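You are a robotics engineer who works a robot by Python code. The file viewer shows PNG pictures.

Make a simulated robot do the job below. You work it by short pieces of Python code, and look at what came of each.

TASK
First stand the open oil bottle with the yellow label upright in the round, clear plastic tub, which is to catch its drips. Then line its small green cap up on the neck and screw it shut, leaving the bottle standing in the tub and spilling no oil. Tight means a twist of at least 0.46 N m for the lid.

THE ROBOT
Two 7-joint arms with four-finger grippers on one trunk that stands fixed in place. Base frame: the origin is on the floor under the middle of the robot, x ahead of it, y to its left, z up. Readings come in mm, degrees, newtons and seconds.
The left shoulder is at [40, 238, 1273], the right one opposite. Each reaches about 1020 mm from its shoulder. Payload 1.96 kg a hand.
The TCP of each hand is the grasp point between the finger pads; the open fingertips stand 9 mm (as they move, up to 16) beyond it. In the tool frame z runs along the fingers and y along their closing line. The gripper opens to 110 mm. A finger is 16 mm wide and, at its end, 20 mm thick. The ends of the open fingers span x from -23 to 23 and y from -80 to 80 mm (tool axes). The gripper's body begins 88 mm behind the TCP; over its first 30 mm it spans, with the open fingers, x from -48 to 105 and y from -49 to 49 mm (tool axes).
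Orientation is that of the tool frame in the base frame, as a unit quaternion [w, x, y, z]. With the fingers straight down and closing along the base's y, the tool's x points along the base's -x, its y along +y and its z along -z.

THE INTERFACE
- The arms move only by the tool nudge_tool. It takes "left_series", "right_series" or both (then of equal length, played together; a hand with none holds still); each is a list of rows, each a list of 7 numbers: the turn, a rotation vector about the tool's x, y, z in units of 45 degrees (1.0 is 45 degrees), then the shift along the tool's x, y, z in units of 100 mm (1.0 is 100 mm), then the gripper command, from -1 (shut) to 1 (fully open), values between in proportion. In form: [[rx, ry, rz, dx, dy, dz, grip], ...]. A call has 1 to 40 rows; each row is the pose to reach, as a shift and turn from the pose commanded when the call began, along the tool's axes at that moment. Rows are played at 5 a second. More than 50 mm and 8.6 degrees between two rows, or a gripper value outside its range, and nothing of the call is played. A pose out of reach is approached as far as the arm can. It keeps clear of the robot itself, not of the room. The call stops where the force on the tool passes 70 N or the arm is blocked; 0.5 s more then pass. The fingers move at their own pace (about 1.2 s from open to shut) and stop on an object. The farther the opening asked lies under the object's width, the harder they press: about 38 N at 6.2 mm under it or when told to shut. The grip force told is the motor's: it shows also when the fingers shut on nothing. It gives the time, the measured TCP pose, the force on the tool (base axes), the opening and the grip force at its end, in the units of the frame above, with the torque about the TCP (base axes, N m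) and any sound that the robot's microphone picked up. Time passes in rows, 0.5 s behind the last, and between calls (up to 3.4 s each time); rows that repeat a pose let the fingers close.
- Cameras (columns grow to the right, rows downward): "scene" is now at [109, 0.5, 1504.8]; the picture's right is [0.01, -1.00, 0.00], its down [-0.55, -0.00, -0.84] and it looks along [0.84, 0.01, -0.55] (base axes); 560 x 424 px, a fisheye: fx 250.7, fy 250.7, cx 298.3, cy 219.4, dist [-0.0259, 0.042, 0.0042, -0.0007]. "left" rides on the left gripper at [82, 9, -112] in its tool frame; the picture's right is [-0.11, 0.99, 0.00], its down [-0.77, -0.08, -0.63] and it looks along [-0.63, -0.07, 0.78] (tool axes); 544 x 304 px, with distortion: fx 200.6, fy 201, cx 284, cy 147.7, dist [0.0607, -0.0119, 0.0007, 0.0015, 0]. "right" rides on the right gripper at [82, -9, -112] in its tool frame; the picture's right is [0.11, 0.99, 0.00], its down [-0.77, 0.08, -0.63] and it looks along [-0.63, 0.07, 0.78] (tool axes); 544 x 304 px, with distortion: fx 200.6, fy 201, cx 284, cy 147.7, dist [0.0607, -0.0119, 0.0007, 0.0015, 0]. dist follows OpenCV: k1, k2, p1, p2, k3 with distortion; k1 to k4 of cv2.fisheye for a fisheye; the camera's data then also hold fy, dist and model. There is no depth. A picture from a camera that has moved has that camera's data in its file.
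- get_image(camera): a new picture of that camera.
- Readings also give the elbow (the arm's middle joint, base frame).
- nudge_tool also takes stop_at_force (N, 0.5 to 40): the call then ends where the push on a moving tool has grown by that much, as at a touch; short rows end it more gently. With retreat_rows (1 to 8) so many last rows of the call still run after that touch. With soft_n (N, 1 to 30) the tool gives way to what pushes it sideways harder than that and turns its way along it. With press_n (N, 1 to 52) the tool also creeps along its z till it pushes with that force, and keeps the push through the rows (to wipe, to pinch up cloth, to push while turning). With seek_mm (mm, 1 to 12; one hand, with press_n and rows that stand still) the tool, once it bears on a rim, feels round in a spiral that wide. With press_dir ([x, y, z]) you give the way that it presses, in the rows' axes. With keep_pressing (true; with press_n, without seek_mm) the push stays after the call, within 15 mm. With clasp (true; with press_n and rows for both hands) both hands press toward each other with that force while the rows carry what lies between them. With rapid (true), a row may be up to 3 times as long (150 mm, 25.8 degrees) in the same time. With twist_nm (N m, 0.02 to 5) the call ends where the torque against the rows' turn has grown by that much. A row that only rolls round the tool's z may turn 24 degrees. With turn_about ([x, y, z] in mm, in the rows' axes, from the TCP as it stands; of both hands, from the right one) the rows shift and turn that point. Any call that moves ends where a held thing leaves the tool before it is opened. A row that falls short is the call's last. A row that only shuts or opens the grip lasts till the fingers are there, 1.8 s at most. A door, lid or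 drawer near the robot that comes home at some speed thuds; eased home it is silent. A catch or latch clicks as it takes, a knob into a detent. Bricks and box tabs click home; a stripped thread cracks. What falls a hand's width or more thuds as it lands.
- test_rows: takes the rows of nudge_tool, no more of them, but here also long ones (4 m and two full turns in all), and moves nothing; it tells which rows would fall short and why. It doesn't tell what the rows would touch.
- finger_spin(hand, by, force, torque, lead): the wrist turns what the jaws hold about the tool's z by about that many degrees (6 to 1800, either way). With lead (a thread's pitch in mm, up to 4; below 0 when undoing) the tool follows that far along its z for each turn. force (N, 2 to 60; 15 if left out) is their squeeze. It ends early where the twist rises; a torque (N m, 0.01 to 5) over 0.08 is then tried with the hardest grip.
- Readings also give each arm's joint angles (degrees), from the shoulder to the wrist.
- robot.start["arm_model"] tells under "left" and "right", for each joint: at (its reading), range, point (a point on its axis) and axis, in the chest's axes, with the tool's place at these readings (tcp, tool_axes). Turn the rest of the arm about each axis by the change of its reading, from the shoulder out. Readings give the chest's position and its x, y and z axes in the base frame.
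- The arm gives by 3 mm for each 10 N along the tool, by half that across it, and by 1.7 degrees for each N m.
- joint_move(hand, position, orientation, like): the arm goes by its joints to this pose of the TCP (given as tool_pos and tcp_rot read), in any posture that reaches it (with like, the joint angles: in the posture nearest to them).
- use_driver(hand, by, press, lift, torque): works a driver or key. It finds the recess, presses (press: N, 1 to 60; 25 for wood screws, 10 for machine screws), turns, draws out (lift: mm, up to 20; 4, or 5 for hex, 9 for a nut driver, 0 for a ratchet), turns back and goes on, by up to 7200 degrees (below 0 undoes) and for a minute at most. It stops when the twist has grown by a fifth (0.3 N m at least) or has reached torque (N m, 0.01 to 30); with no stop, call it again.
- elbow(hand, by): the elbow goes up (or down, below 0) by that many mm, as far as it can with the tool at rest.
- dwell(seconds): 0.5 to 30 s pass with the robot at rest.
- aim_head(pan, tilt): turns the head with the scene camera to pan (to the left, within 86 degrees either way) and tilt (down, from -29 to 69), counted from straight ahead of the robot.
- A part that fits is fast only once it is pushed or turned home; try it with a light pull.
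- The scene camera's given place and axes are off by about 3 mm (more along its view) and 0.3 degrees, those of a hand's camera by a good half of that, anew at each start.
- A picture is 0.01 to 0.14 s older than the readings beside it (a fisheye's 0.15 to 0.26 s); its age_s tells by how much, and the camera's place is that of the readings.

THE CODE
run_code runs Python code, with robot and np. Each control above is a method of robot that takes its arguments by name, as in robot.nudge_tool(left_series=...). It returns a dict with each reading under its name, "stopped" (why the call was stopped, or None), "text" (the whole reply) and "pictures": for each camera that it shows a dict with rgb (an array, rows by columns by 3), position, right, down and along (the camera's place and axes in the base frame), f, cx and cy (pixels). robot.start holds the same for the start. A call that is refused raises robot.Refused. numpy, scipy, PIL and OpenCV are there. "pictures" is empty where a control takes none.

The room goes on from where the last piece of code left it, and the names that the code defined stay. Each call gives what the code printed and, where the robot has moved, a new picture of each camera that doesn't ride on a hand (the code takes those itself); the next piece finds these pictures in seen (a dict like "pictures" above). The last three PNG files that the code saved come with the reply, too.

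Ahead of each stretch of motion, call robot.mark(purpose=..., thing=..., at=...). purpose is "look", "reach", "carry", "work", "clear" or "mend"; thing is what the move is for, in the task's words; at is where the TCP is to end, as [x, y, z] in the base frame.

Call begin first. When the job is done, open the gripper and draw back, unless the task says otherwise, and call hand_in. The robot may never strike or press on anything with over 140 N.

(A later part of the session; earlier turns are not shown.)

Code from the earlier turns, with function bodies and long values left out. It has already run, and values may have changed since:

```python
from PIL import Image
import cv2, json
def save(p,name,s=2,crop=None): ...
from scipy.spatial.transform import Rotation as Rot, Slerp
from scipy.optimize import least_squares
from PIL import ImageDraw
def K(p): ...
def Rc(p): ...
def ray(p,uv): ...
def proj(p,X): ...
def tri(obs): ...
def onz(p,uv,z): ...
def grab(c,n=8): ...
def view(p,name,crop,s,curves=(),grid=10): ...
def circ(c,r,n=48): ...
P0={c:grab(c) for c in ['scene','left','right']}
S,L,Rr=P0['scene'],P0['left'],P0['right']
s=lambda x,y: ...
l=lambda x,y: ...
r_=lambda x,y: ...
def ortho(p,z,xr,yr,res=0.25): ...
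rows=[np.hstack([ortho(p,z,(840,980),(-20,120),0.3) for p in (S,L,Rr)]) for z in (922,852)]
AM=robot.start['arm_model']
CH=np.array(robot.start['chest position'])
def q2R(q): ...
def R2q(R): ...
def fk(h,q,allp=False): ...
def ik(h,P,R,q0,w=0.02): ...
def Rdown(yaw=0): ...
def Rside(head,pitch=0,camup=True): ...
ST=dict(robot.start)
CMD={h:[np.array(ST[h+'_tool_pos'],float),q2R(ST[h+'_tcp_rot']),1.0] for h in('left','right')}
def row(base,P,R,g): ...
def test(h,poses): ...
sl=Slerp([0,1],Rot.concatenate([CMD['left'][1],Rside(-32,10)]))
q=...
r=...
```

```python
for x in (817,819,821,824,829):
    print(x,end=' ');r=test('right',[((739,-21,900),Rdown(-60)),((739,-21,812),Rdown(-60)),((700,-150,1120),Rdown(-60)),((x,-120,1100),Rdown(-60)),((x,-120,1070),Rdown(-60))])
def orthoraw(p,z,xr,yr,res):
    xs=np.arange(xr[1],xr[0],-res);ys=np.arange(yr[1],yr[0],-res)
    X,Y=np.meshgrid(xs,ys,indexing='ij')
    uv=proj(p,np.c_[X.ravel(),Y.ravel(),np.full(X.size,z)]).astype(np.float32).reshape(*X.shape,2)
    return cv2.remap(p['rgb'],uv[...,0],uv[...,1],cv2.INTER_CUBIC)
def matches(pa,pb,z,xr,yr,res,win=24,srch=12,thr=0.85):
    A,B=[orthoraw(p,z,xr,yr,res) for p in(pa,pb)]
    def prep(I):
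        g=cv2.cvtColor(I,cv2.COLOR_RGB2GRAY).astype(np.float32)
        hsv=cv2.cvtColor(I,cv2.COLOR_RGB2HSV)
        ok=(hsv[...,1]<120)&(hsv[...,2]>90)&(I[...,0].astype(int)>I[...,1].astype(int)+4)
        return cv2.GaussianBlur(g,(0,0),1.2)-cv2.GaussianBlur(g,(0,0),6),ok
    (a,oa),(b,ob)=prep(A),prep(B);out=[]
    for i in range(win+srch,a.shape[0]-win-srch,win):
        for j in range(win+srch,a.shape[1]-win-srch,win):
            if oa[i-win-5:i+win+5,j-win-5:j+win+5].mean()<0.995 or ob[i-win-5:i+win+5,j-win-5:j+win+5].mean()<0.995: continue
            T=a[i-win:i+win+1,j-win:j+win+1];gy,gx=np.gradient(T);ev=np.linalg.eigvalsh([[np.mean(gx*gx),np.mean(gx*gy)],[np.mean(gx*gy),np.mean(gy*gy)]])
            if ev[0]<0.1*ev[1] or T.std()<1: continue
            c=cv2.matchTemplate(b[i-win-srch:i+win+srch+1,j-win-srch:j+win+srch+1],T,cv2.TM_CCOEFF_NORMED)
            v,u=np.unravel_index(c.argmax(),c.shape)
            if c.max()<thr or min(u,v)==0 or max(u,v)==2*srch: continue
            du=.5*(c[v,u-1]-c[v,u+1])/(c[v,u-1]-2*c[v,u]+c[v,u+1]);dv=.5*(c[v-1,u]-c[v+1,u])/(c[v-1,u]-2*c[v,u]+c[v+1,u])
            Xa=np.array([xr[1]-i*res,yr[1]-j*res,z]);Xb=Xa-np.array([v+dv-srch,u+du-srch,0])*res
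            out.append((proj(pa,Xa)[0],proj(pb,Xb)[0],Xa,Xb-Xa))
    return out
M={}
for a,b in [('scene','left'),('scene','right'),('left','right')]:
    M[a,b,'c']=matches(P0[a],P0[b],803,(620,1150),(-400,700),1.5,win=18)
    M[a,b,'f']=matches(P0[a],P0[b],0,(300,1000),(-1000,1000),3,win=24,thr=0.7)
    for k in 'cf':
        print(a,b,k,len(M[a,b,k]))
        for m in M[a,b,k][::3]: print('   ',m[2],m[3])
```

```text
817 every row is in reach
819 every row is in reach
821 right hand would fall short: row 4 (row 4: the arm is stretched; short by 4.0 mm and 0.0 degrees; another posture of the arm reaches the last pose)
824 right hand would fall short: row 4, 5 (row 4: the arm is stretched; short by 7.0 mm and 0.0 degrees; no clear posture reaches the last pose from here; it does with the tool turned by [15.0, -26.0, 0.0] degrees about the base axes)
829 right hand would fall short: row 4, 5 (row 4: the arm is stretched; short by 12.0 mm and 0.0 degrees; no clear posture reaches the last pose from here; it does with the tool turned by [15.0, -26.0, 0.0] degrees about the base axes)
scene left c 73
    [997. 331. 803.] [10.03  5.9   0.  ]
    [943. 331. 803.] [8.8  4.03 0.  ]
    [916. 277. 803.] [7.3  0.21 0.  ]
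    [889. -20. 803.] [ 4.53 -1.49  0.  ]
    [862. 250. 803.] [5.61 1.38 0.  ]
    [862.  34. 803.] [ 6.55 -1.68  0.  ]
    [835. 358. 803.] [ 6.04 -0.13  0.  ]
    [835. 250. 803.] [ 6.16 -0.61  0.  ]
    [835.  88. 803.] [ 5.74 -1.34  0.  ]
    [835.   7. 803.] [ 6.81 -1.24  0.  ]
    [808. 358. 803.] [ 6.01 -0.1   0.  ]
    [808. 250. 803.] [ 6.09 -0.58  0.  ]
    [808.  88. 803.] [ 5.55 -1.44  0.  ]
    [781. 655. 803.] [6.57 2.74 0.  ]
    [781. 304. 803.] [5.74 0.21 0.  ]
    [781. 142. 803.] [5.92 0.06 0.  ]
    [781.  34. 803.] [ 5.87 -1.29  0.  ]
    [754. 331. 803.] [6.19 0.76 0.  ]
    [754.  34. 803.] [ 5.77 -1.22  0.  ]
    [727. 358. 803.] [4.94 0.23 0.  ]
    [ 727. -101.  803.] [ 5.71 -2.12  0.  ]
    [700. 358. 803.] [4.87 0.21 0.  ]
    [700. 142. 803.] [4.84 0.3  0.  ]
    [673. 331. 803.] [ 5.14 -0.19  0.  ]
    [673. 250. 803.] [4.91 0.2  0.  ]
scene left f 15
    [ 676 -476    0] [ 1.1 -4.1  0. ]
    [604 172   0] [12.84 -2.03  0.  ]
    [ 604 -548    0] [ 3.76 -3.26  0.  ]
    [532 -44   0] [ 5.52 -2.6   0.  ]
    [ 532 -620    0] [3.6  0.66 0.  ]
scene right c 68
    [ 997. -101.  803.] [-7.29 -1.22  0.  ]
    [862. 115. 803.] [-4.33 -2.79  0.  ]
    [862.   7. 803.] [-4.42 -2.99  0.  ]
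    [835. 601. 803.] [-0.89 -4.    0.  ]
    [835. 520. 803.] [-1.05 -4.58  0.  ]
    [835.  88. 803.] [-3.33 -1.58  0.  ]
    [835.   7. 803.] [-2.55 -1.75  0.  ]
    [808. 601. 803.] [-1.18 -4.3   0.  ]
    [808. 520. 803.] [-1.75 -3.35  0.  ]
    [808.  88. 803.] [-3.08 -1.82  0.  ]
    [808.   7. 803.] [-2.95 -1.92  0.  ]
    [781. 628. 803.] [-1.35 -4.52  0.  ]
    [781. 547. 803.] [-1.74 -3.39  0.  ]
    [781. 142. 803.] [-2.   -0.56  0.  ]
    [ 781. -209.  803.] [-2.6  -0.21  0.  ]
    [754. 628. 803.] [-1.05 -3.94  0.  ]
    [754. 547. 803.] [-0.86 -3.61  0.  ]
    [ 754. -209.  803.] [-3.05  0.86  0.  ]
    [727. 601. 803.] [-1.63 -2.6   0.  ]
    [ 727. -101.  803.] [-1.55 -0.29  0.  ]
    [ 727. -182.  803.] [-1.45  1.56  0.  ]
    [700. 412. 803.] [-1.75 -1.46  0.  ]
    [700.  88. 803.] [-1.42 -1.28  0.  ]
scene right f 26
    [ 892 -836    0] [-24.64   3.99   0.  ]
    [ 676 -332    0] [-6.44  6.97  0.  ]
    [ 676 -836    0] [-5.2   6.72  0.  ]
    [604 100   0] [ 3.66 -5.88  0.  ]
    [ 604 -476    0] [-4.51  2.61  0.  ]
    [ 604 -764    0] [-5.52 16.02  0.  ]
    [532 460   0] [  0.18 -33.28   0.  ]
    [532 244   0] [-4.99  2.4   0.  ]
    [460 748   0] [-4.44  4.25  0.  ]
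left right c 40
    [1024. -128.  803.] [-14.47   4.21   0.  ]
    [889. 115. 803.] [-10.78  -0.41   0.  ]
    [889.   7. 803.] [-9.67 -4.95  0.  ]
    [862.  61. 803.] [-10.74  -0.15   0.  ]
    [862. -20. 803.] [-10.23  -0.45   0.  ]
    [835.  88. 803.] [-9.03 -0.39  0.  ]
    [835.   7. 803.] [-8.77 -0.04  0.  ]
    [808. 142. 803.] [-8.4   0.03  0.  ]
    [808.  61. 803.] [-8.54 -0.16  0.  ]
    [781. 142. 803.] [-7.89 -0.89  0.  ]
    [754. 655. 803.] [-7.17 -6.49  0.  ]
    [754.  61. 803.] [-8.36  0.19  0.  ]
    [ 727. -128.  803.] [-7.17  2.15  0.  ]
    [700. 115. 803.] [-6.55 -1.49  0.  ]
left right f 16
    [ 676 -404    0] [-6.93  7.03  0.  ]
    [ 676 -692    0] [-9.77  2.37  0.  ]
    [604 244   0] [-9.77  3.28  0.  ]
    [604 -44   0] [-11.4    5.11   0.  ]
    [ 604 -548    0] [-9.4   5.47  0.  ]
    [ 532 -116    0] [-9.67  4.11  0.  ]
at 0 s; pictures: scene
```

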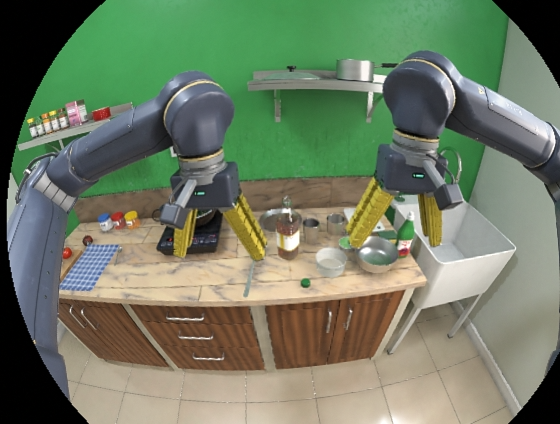

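```python
def adj(p,c):
    R0=Rc(p);u,_,vt=np.linalg.svd(R0);R0=u@vt
    R1=Rot.from_rotvec(np.radians(c[3:])).as_matrix()@R0
    o=dict(p);o['position']=p['position']+R0.T@c[:3];o['right'],o['down'],o['along']=R1;return o
def rays(p,uv):
    pt=np.array(uv,float).reshape(-1,1,2)
    if p['model']=='fisheye': n=cv2.fisheye.undistortPoints(pt,K(p),np.array(p['dist'],float))
    else: n=cv2.undistortPointsIter(pt,K(p),np.array(p['dist'],float),None,None,(3,100,1e-9))
    d=np.c_[n.reshape(-1,2),np.ones(len(pt))]@Rc(p);return d/np.linalg.norm(d,axis=1)[:,None]
def onzs(p,uv,z):
    d=rays(p,uv);return p['position']+d*((z-p['position'][2])/d[:,2])[:,None]
CI={'scene':0,'left':1,'right':2}
SIG=np.r_[2.5,2.5,4,.25,.25,.25,[1.5,1.5,2.5,.17,.17,.17]*2]
PAIRS=[(a,P0[a],b,P0[b],k,M[a,b,k]) for a,b,k in M if k=='c']
def ba(PAIRS):
    def f(x):
        o=[]
        for a,pa,b,pb,k,m in PAIRS:
            if not m: continue
            A=adj(pa,x[6*CI[a]:6*CI[a]+6]);B=adj(pb,x[6*CI[b]:6*CI[b]+6])
            e=(proj(B,onzs(A,[q[0] for q in m],x[18] if k=='c' else 0))-np.array([q[1] for q in m])).ravel()/0.25
            o.append(np.sign(e)*np.sqrt(np.log1p(e*e)))
        return np.r_[np.concatenate(o),x[:18]/SIG]
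    s=least_squares(f,np.r_[np.zeros(18)+1e-3,803]);sd=np.sqrt(np.diag(np.linalg.inv(s.jac.T@s.jac)))
    print(s.x[:18].reshape(3,6),s.x[18],'sd',sd[18],'rms',np.sqrt(np.mean(s.fun**2)));print(sd[:18].reshape(3,6));return s.x
X=ba(PAIRS)
CAL={c:X[6*i:6*i+6] for c,i in CI.items()};ZC=X[18]
S,L,Rr=[adj(P0[c],CAL[c]) for c in CI]
print('cap',tri([s(406,950),l(436,115),r_(555,147)]))
print('tub rim c',tri([s(662,700),l(222,384),r_(279,370)]))
print('neck ring',tri([s(218,148),l(652,968),r_(736,972)]))
print('neck top',tri([s(217,100),l(648,1030),r_(747,1025)]))
print('stripe top',tri([s(169,462),l(712,592),r_(746,636)]))
print('stripe bot',tri([s(174,612),l(716,448),r_(727,503)]))
```

```text
[[ 1.23 -1.36  1.92  0.06  0.02 -0.02]
 [ 0.38 -0.62  2.43 -0.23  0.04  0.04]
 [ 0.13  0.04 -2.79  0.25  0.11  0.08]] 801.673762711425 sd 4.363456811175256 rms 0.5684165111011407
[[1.44 1.56 2.28 0.11 0.12 0.09]
 [1.4  1.21 1.73 0.12 0.11 0.1 ]
 [1.4  1.25 1.72 0.11 0.1  0.1 ]]
cap (array([741.51, -21.65, 809.43]), [array([0.03, 0.17]), array([-0.03,  0.03]), array([0.05, 0.16])])
tub rim c (array([ 833.31, -121.66,  851.23]), [array([-0.05,  0.35]), array([-0.1 ,  0.17]), array([0.02, 0.22])])
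neck ring (array([ 913.26,   48.32, 1052.26]), [array([0.12, 0.02]), array([ 0.05, -0.31]), array([0.1 , 0.32])])
neck top (array([ 912.58,   48.13, 1072.17]), [array([0.13, 0.15]), array([ 0.05, -0.41]), array([0.14, 0.57])])
stripe top (array([884.02,  68.96, 928.55]), [array([0.17, 0.4 ]), array([0.07, 0.15]), array([0.13, 0.31])])
stripe bot (array([874.25,  69.99, 864.88]), [array([-0.08, -0.31]), array([-0.02, -0.19]), array([-0.08, -0.15])])
at 0 s; pictures: none, as the robot has not moved
```

```python
def planeview(p,O,U,V,ur,vr,res=0.25,st=20):
    us=np.arange(ur[0],ur[1],res);vs=np.arange(vr[0],vr[1],res)
    UU,VV=np.meshgrid(us,vs)
    uv=proj(p,np.array(O)+UU.reshape(-1,1)*np.array(U)+VV.reshape(-1,1)*np.array(V)).astype(np.float32).reshape(*UU.shape,2)
    im=Image.fromarray(cv2.remap(p['rgb'],uv[...,0],uv[...,1],cv2.INTER_CUBIC));d=ImageDraw.Draw(im)
    for v in range(int(np.ceil(vr[0]/st))*st,int(vr[1]),st):
        d.text((0,(v-vr[0])/res-5),str(v),fill='red')
        for u in range(int(np.ceil(ur[0]/st))*st,int(ur[1]),st):
            a,b=(u-ur[0])/res,(v-vr[0])/res
            d.ellipse([a-1,b-1,a+1,b+1],fill='red');d.text((a-8,0),str(u),fill='red')
    return im
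P,R,_=CMD['left']
planeview(S,P+R.apply([23,0,0]),R.apply([0,-1,0]),R.apply([0,0,1]),(-120,120),(-260,60),0.3).save('a.png')
planeview(L,P+R.apply([23,0,0]),R.apply([0,-1,0]),R.apply([0,0,1]),(-120,120),(-100,40),0.25).save('b.png')
ims=[]
for p in (S,L,Rr):
    d=np.array([913,48,0])-p['position'];d[2]=0;d/=np.linalg.norm(d)
    ims.append(np.array(planeview(p,(913,48,0),(d[1],-d[0],0),(0,0,-1),(-70,70),(-1110,-750),0.35)))
Image.fromarray(np.hstack(ims)).save('c.png')
```

```text
at 0 s; pictures: a.png, b.png, c.png
```

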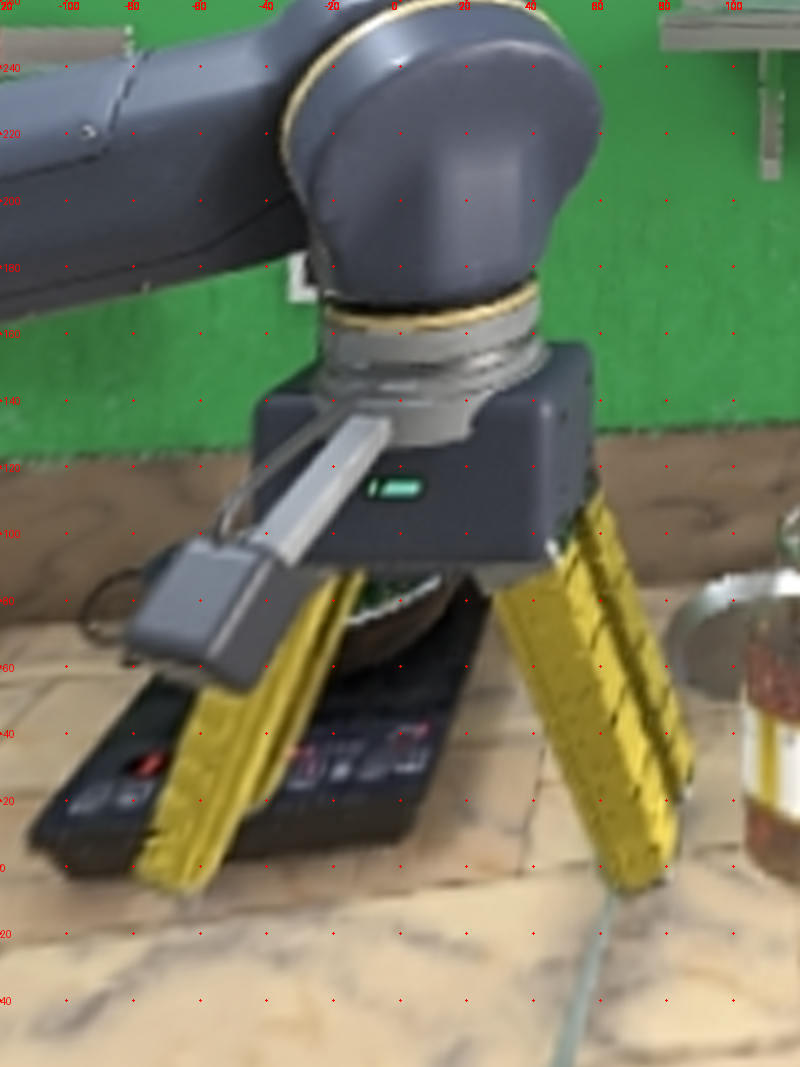

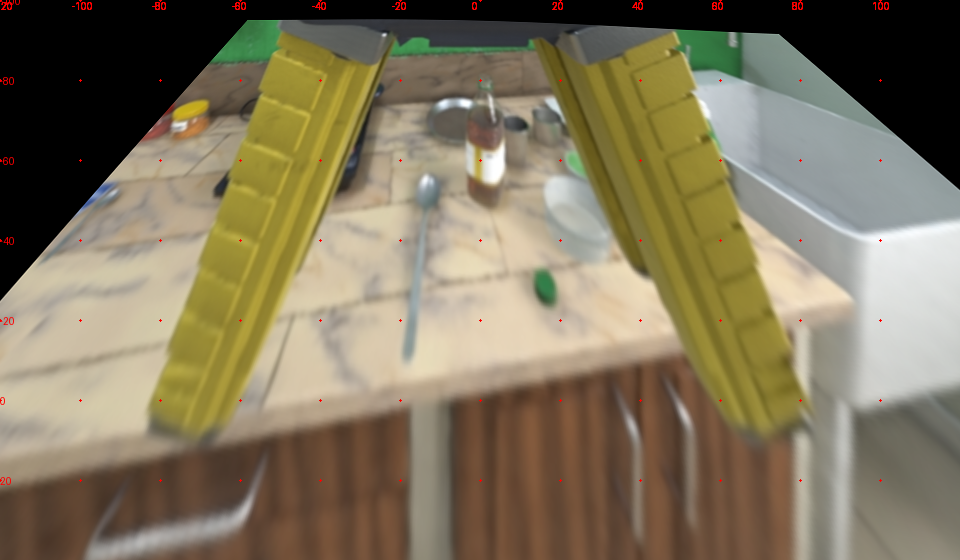

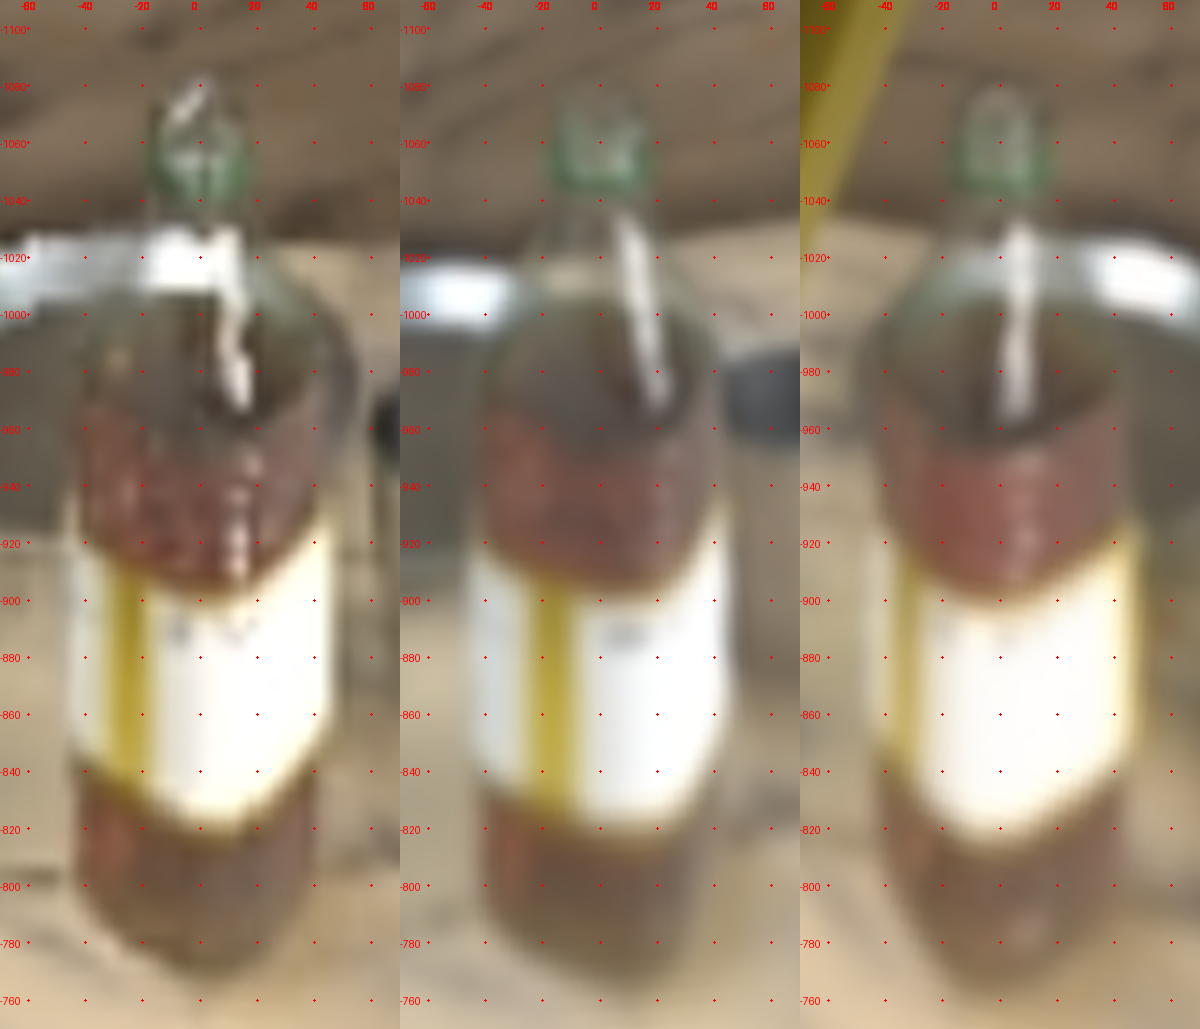

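```python
from scipy.interpolate import PchipInterpolator
from scipy.ndimage import gaussian_filter1d
def G(w): return float(np.clip(w/55-1,-1,1))
def pose(h): return np.array(ST[h+'_tool_pos'],float),q2R(ST[h+'_tcp_rot'])
def upd(r,show=True):
    ST.update({k:v for k,v in r.items() if k!='pictures'})
    if show: print(r['text'])
    return r
def sync(h): CMD[h][0],CMD[h][1]=pose(h)
def dense(h,wps,blend=12):
    W=[tuple(CMD[h])]+[(np.array(P,float),R,g) for P,R,g in wps]
    d=[max(np.linalg.norm(b[0]-a[0]),np.degrees((a[1].inv()*b[1]).magnitude())*5.8,1e-2) for a,b in zip(W,W[1:])]
    s=np.r_[0,np.cumsum(d)];u=np.linspace(0,s[-1],600)
    Pp=np.c_[tuple(np.interp(u,s,[w[0][k] for w in W]) for k in range(3))]
    if len(W)>2 and blend:
        ext=np.r_[2*Pp[0]-Pp[:0:-1],Pp,2*Pp[-1]-Pp[-2::-1]]
        Pp=gaussian_filter1d(ext,blend/(u[1]),axis=0)[599:1199]
    return u,Pp,Slerp(s,Rot.concatenate([w[1] for w in W])),np.interp(u,s,[w[2] for w in W])
def prof(n,ramp=0.25):
    t=(np.arange(n)+.5)/n;v=np.minimum(1,np.minimum(t,1-t)/ramp);v=np.sin(v*np.pi/2);return np.clip(np.cumsum(v)/v.sum(),0,1)
def plan(h,wps,n,blend=12,ramp=.25):
    u,Pp,sl,g=dense(h,wps,blend);out=[]
    for f in prof(n,ramp):
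        x=min(f*u[-1],u[-1]);out.append((np.array([np.interp(x,u,Pp[:,k]) for k in range(3)]),sl(x),float(np.interp(x,u,g))))
    return out
def steps(h,pl):
    W=[tuple(CMD[h])]+pl
    return max(np.linalg.norm(b[0]-a[0]) for a,b in zip(W,W[1:])),max(np.degrees((a[1].inv()*b[1]).magnitude()) for a,b in zip(W,W[1:]))
def series(pl): return {h+'_series':[row(CMD[h],*w) for w in p] for h,p in pl.items()}
def check(**pl):
    for h in pl: print(h,'max step',np.round(steps(h,pl[h]),1))
    t=robot.test_rows(**series(pl))['text'];print(t);return 'every row' in t
def play(left=None,right=None,**kw):
    pl={h:p for h,p in(('left',left),('right',right)) if p}
    r=upd(robot.nudge_tool(**series(pl),**kw))
    for h in pl:
        CMD[h]=list(pl[h][-1])
        if r['stopped'] or 'press_n' in kw or 'soft_n' in kw: sync(h)
        P,R=pose(h);print(h,'err',P-CMD[h][0],np.degrees((R*CMD[h][1].inv()).as_rotvec()))
    return r
BOT=np.array([913,48,925.]);RL=Rside(-32,8);zL=RL.apply([0,0,1])
pl=plan('left',[(BOT-320*zL+[0,0,10],RL,1)],26)
pr=plan('right',[((730,-27,950),Rdown(-52),G(75)),((741,-22,885),Rdown(-55),G(70))],26,blend=25)
if check(left=pl,right=pr):
    robot.mark(purpose='reach',thing='small green cap',at=[741,-22,818])
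    play(pl,pr)
    P1={c:grab(c) for c in CI};T1={h:pose(h) for h in CMD}
    save(P1['left'],'l.png',2.5);save(P1['right'],'r.png',2.5)
```

```text
left max step [16.5  7.3]
right max step [25.   2.8]
every row is in reach
time: 6.0
left_tool_pos: [642.1, 216.7, 979.3]
left_tcp_rot: [0.18, 0.726, -0.208, 0.631]
left_ft_force: [0.5, -0.2, -0.2]
left_torque: [-0.02, 0.01, 0.04]
left_gripper_width: 109.7
left_grasp_force: 0.1
left_joint angles: [10.5, 27.1, -10.3, 112.8, -140.1, 40.8, -27.7]
left_elbow: [142.6, 436.9, 888.5]
right_tool_pos: [740.1, -21.5, 884.0]
right_tcp_rot: [0.0, 0.46, 0.888, 0.001]
right_ft_force: [-1.2, 0.0, 0.0]
right_torque: [-0.01, 0.03, -0.01]
right_gripper_width: 70.0
right_grasp_force: 2.6
right_joint angles: [77.2, 3.1, -90.4, 45.7, -127.6, 96.3, -111.1]
right_elbow: [471.1, -229.5, 1173.1]
left joints allow a turn about the tool's z of: [190.0, -150.0]
right joints allow a turn about the tool's z of: [290.0, -60.0]
chest position: [0.3, 0.0, 1273.6]
chest axes: [[1.0, 0.0, 0.0], [0.0, 1.0, -0.0001], [0.0, 0.0001, 1.0]]
head pan, tilt: [0.4, 33.3]
left err [-2.17  0.78 -0.24] [ 0.07 -0.01  0.08]
right err [-0.9  0.5 -1. ] [ 0.1  -0.05  0.23]
at 6 s; pictures: scene, l.png, r.png
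```

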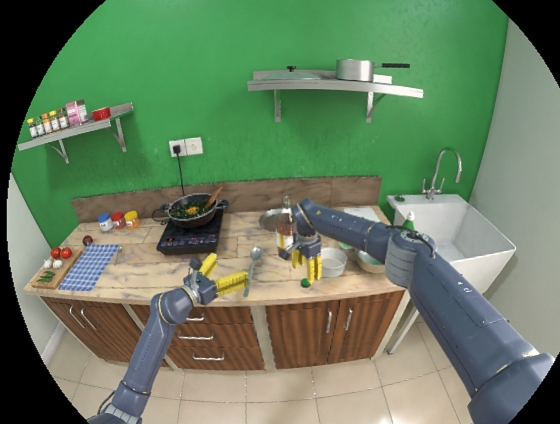

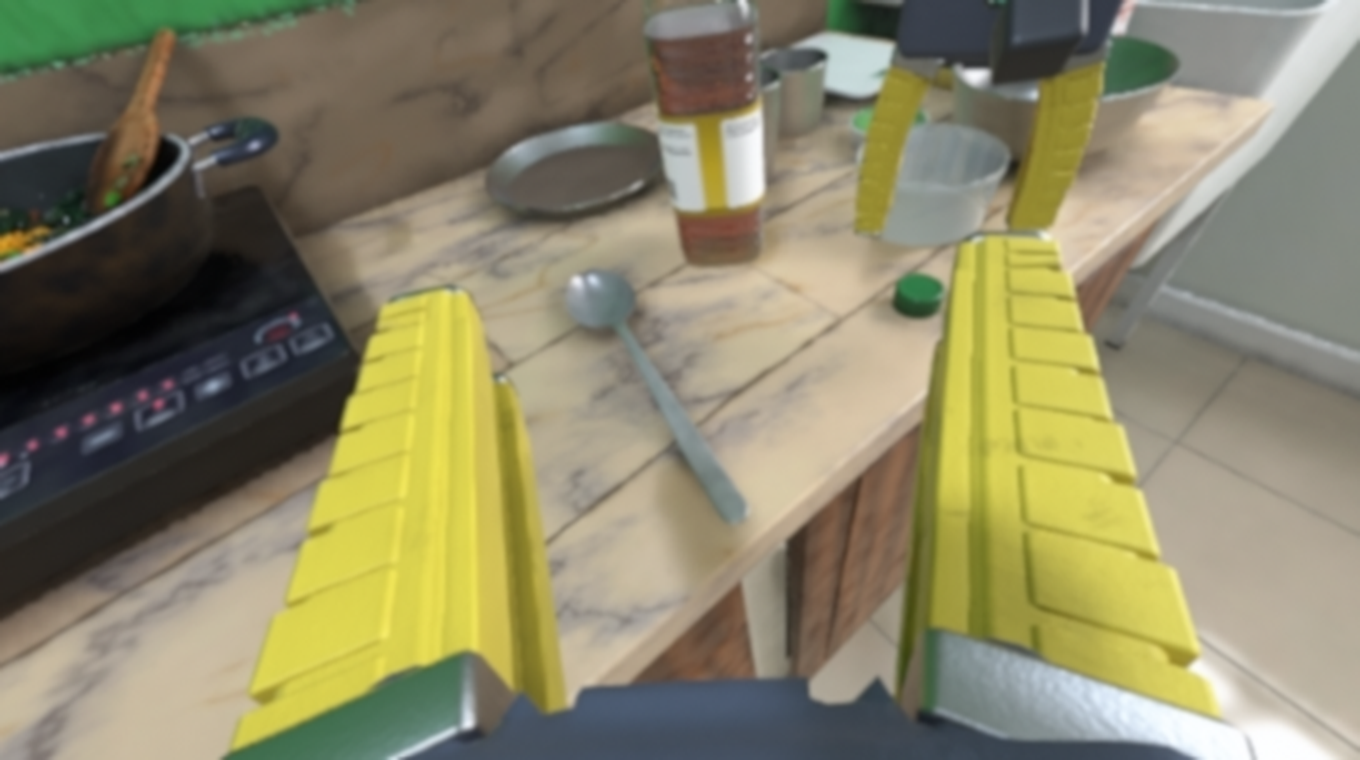

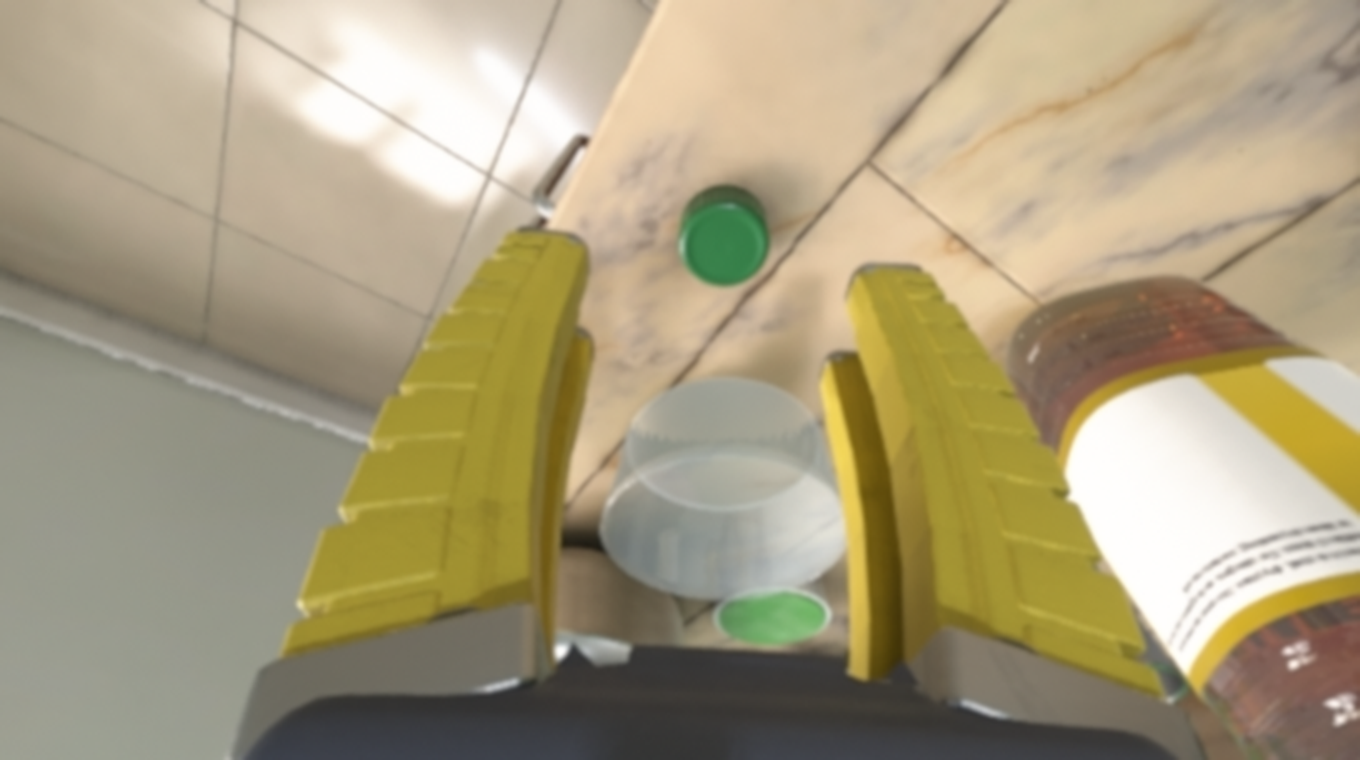

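```python
def A(Pn,c): return adj(Pn[c],CAL[c])
new=[]
for (Pa,a),(Pb,b) in [((P0,'right'),(P1,'right')),((P0,'left'),(P1,'right')),((P0,'scene'),(P1,'right')),((P0,'left'),(P1,'left')),((P0,'right'),(P1,'left')),((P0,'scene'),(P1,'left')),((P1,'right'),(P1,'left'))]:
    m=matches(A(Pb,b),A(Pa,a),ZC,(600,1100),(-300,500),1.2,win=18,thr=0.8)
    print(a,b,len(m),np.median([q[3] for q in m],0) if m else '')
    new.append((b,Pb[b],a,Pa[a],'c',m))
PAIRS2=PAIRS+new
X=ba(PAIRS2);CAL={c:X[6*i:6*i+6] for c,i in CI.items()};ZC=X[18]
S,L,Rr=[A(P0,c) for c in CI];L1,R1=A(P1,'left'),A(P1,'right')
for h in CMD:
    for Pn,T in((P0,(np.array(robot.start[h+'_tool_pos']),q2R(robot.start[h+'_tcp_rot']))),(P1,T1[h])):
        print(h,T[1].inv().apply(Pn[h]['position']-T[0]),T[1].inv().apply(A(Pn,h)['position']-T[0]),T[1].inv().apply(Pn[h]['along'])*100)
view(R1,'a.png',(255,60,325,130),14)
view(L1,'b.png',(250,0,420,140),7)
view(R1,'c.png',(225,140,360,250),9)
```

```text
right right 7 [-3.25 -1.99  0.  ]
left right 8 [-3.08 -1.68  0.  ]
scene right 8 [-2.78 -1.47  0.  ]
left left 50 [-6.58  0.1   0.  ]
right left 41 [-6.43  0.    0.  ]
scene left 43 [-6.13  0.21  0.  ]
right left 9 [-3.35  1.56  0.  ]
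[[ 0.94 -2.1   1.74 -0.04 -0.02  0.02]
 [ 1.07  0.34  3.7  -0.09  0.04  0.08]
 [-0.88  1.63 -2.46  0.35  0.17  0.13]] 799.276800259101 sd 0.8679969716814913 rms 0.6002574442499529
[[1.09 1.31 1.26 0.07 0.07 0.08]
 [0.49 0.4  1.15 0.04 0.05 0.09]
 [0.46 0.52 0.77 0.03 0.05 0.08]]
left [  84.4    8.8 -112.7] [  81.7     9.59 -110.04] [-62.68  -6.78  77.62]
left [  82.7     8.98 -112.55] [  80.01    9.76 -109.88] [-62.48  -6.81  77.78]
right [  81.98   -8.46 -110.  ] [  82.17   -9.38 -112.94] [-62.56   6.94  77.71]
right [  82.44   -7.88 -111.34] [  82.64   -8.78 -114.28] [-62.79   6.51  77.55]
at 6 s; pictures: a.png, b.png, c.png
```

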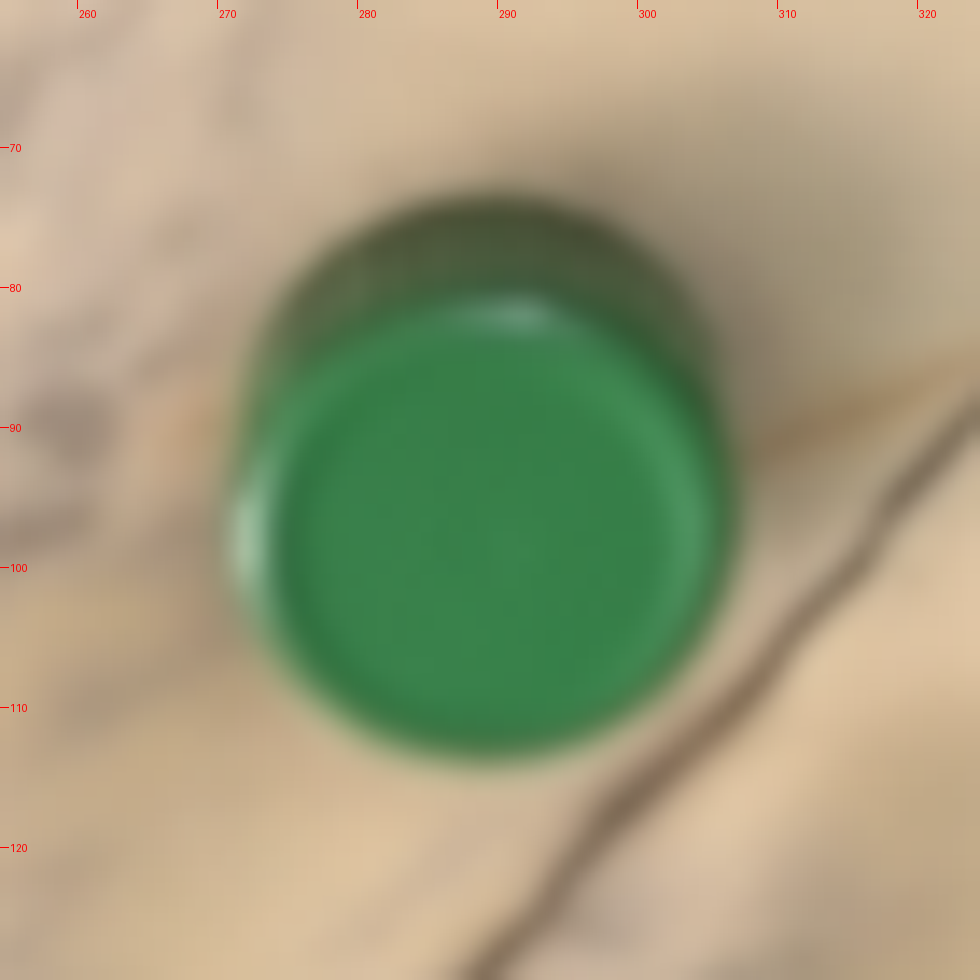

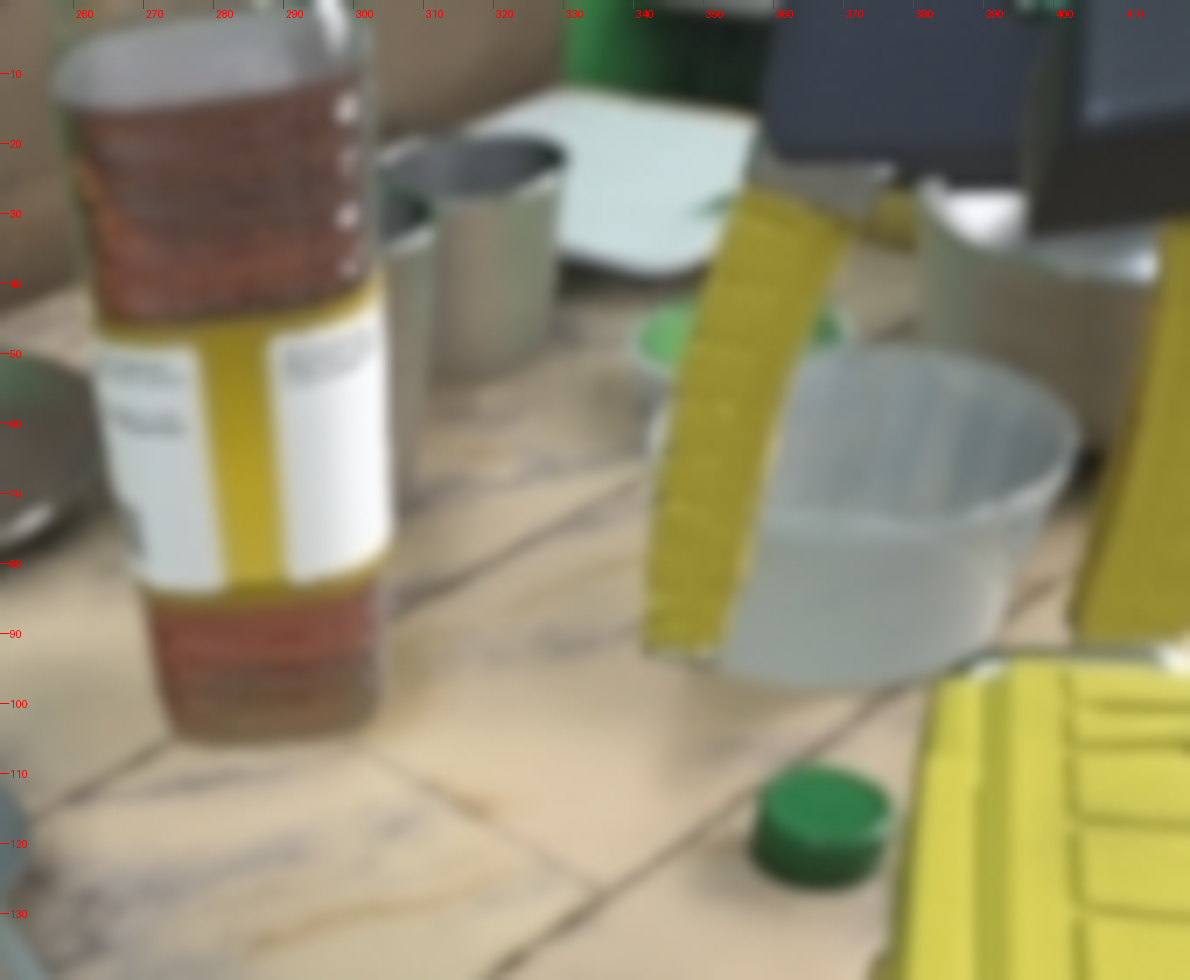

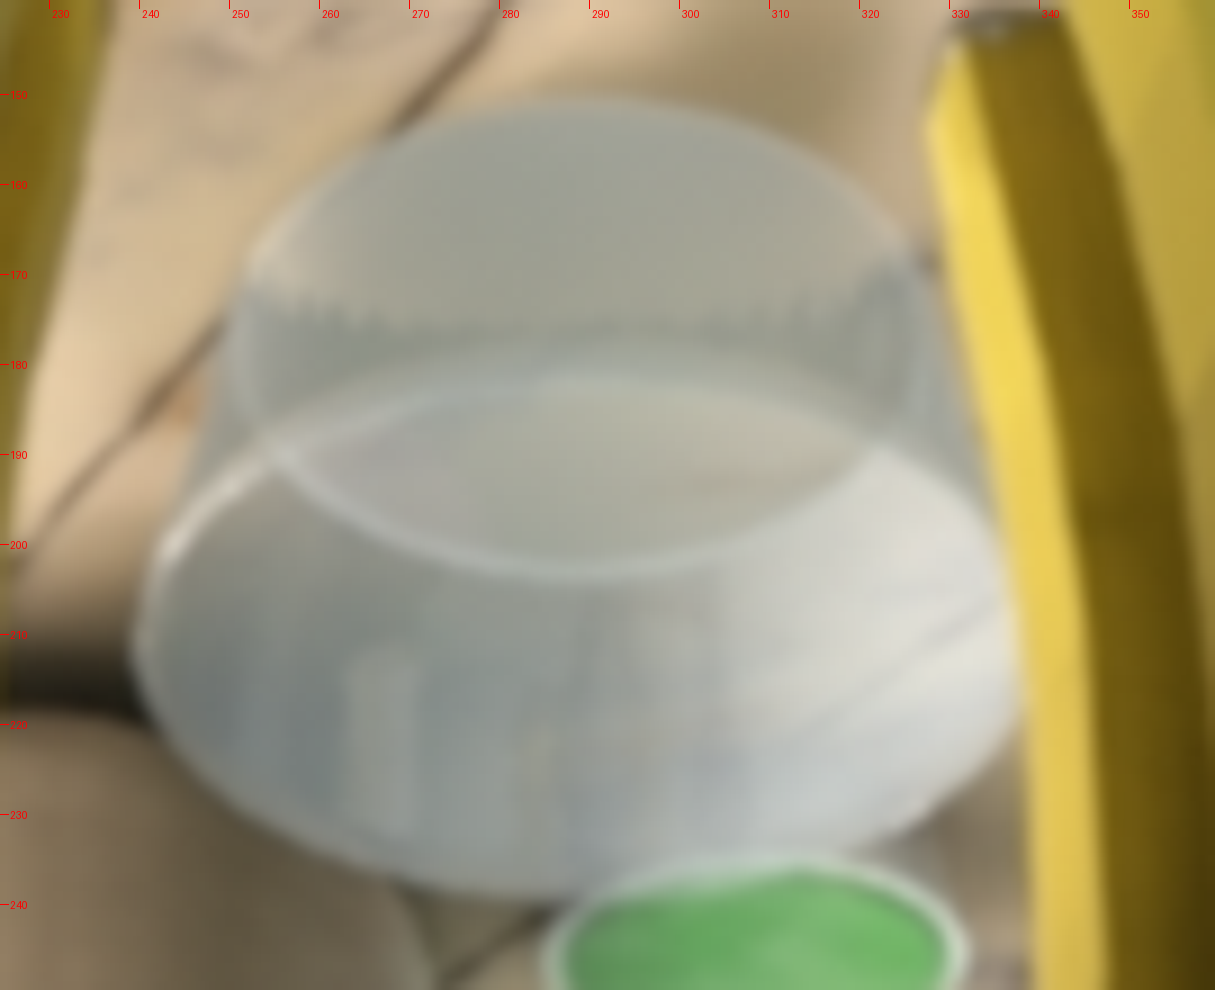

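```python
def px(crop,s,pts): return np.array([(crop[0]+x/s-.5,crop[1]+y/s-.5) for x,y in pts])
def cdist(p,C,uv):
    q=proj(p,C);a=q[:-1];b=q[1:];ab=b-a;o=[]
    for u in uv:
        t=np.clip(((u-a)*ab).sum(1)/((ab*ab).sum(1)+1e-12),0,1);d=u-(a+t[:,None]*ab);n=np.linalg.norm(d,axis=1);i=n.argmin()
        o.append(n[i]*np.sign(ab[i,0]*d[i,1]-ab[i,1]*d[i,0]))
    return np.array(o)
top=[(R1,px((255,60),14,[(228,540),(290,685),(485,768),(680,680),(742,520)])),(L1,px((250,0),7,[(820,765),(890,808),(770,783),(870,779)]))]
bot=[(R1,px((255,60),14,[(490,190),(330,245),(645,245),(270,325),(705,325)])),(L1,px((250,0),7,[(818,890),(752,848),(872,872),(775,877)]))]
f=lambda x:np.concatenate([cdist(p,circ((x[0],x[1],x[2]),x[3],120),u) for p,u in top]+[cdist(p,circ((x[0],x[1],x[4]),x[3],120),u) for p,u in bot])
sol=least_squares(f,[741,-22,816,17,800]);print('cap',sol.x,sol.fun);CAP=sol.x
top=[(R1,px((225,140),9,[(130,640),(200,765),(400,880),(520,898),(920,825),(1010,735),(160,535),(570,352)])),(L1,px((250,0),7,[(900,345),(1000,365),(1079,435),(1030,498),(900,533)])),
 (S,px((265,188),10,[(507,692),(820,705),(660,594)])),(Rr,px((250,120),9,[(125,372),(434,370),(280,489)]))]
bot=[(R1,px((225,140),9,[(590,96),(400,138),(270,228),(780,135),(890,220)])),(L1,px((250,0),7,[(850,690),(750,677),(950,670)])),(S,px((265,188),10,[(665,895)]))]
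f=lambda x:np.concatenate([cdist(p,circ((x[0],x[1],x[2]),x[3],120),u) for p,u in top]+[cdist(p,circ((x[0],x[1],ZC+1),x[4],120),u) for p,u in bot])
sol=least_squares(f,[833,-122,851,62,55]);print('tub',sol.x,sol.fun);TUB=sol.x
print('inner floor r',np.linalg.norm(onzs(R1,px((225,140),9,[(250,340),(920,340),(580,563),(400,528),(770,520)]),ZC+3)[:,:2]-TUB[:2],axis=1))
def rsq(c,a,rc,th):
    o=[]
    for k in range(4):
        t=np.radians(k*90+np.linspace(0,90,12));m=np.radians(k*90+45)
        o.append(np.sqrt(2)*(a-rc)*np.array([np.cos(m),np.sin(m),0])+np.c_[rc*np.cos(t),rc*np.sin(t),0*t])
    o=np.vstack(o);o=np.vstack([o,o[:1]]);return Rot.from_euler('z',th,degrees=True).apply(o)+c
cur=[rsq((914,48,z),39,22,-32) for z in(800,855,932)]
view(R1,'a.png',(390,95,544,304),5,cur)
view(L1,'b.png',(240,0,330,120),8,cur)
```

```text
cap [745.71 -21.73 816.12  17.93 801.39] [ 0.11  0.32  0.48  0.12 -0.29  0.17 -1.12 -0.4  -0.2   0.34  0.29  0.27 -0.16 -0.02  0.04 -0.51 -0.58 -0.16]
tub [ 838.06 -122.65  855.96   63.19   56.5 ] [-0.01 -0.59  0.83  0.61  0.8  -0.6   0.03  0.95  0.21  0.01 -0.69 -0.24  0.17 -0.61 -0.28 -0.38 -0.23 -0.24 -0.09  0.06 -0.44  0.31  0.08 -0.26
  0.23 -0.37  0.59 -0.01]
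inner floor r [53.9  53.87 51.27 52.11 50.82]
at 6 s; pictures: a.png, b.png
```

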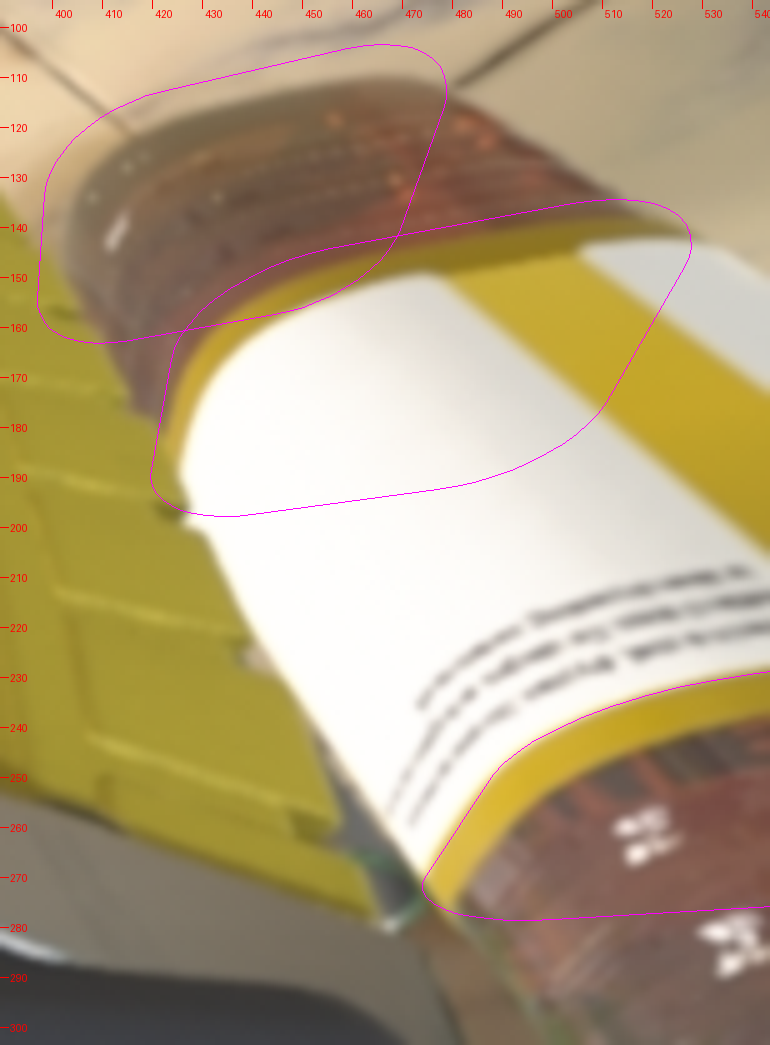

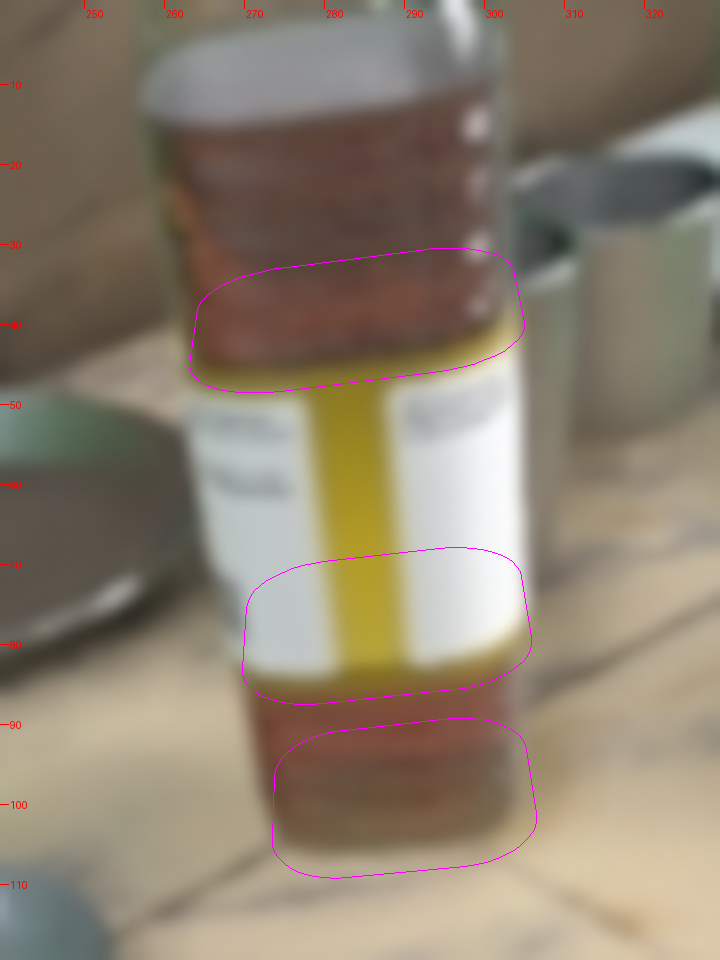

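```python
def sup(c,a,n,th,m=120):
    t=np.linspace(0,2*np.pi,m+1);r=a/(abs(np.cos(t))**n+abs(np.sin(t))**n)**(1/n);t=t+np.radians(th)
    return np.array(c)+np.c_[r*np.cos(t),r*np.sin(t),0*t]
ring=tri([s(218,148),l(652,968),r_(736,972)]);ntop=tri([s(217,100),l(648,1030),r_(747,1025)]);print(ring,ntop)
lb=[(R1,px((390,95),5,[(168,440),(190,365),(250,300),(350,262),(450,240),(560,220),(640,218)])),(L1,px((240,0),8,[(240,675),(290,692),(380,688),(470,674),(520,645)]))]
lt=[(R1,px((390,95),5,[(450,915),(490,845),(560,785),(650,745),(765,712)])),(L1,px((240,0),8,[(181,335),(200,360),(260,367),(350,362),(440,350),(505,322),(519,300)]))]
f=lambda x:np.concatenate([cdist(p,sup((x[0],x[1],x[2]),*x[4:7]),u) for p,u in lb]+[cdist(p,sup((x[0],x[1],x[3]),*x[4:7]),u) for p,u in lt]+[(x[:2]-ring[0][:2])*.3])
sol=least_squares(f,[917,48,858,936,39,3.5,-32]);print(sol.x,sol.fun);BF=sol.x
print('half diagonal',BF[4]*2**(.5-1/BF[5]))
# right fingers seen by the left camera
P,R=T1['right']
planeview(L1,P+R.apply([23,0,0]),R.apply([0,-1,0]),R.apply([0,0,1]),(-80,80),(-100,40),0.15,10).save('a.png')
planeview(R1,P+R.apply([23,0,0]),R.apply([0,-1,0]),R.apply([0,0,1]),(-80,80),(-100,40),0.15,10).save('b.png')
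```

```text
(array([ 918.83,   48.3 , 1051.74]), [array([0.1 , 0.01]), array([ 0.04, -0.28]), array([0.09, 0.27])]) (array([ 918.1 ,   48.13, 1071.77]), [array([0.11, 0.14]), array([ 0.04, -0.37]), array([0.12, 0.52])])
[916.52  48.2  856.97 935.43  39.83   3.21 -33.04] [-0.34 -0.2   0.25 -0.25 -0.02  0.4  -0.05  0.37 -0.02 -0.04 -0.05  0.22  0.04  0.2  -0.19 -0.22  0.65 -0.18 -0.61 -0.65 -0.27 -0.08 -0.05  0.32
 -0.7  -0.03]
half diagonal 45.392918733545
at 6 s; pictures: a.png, b.png
```

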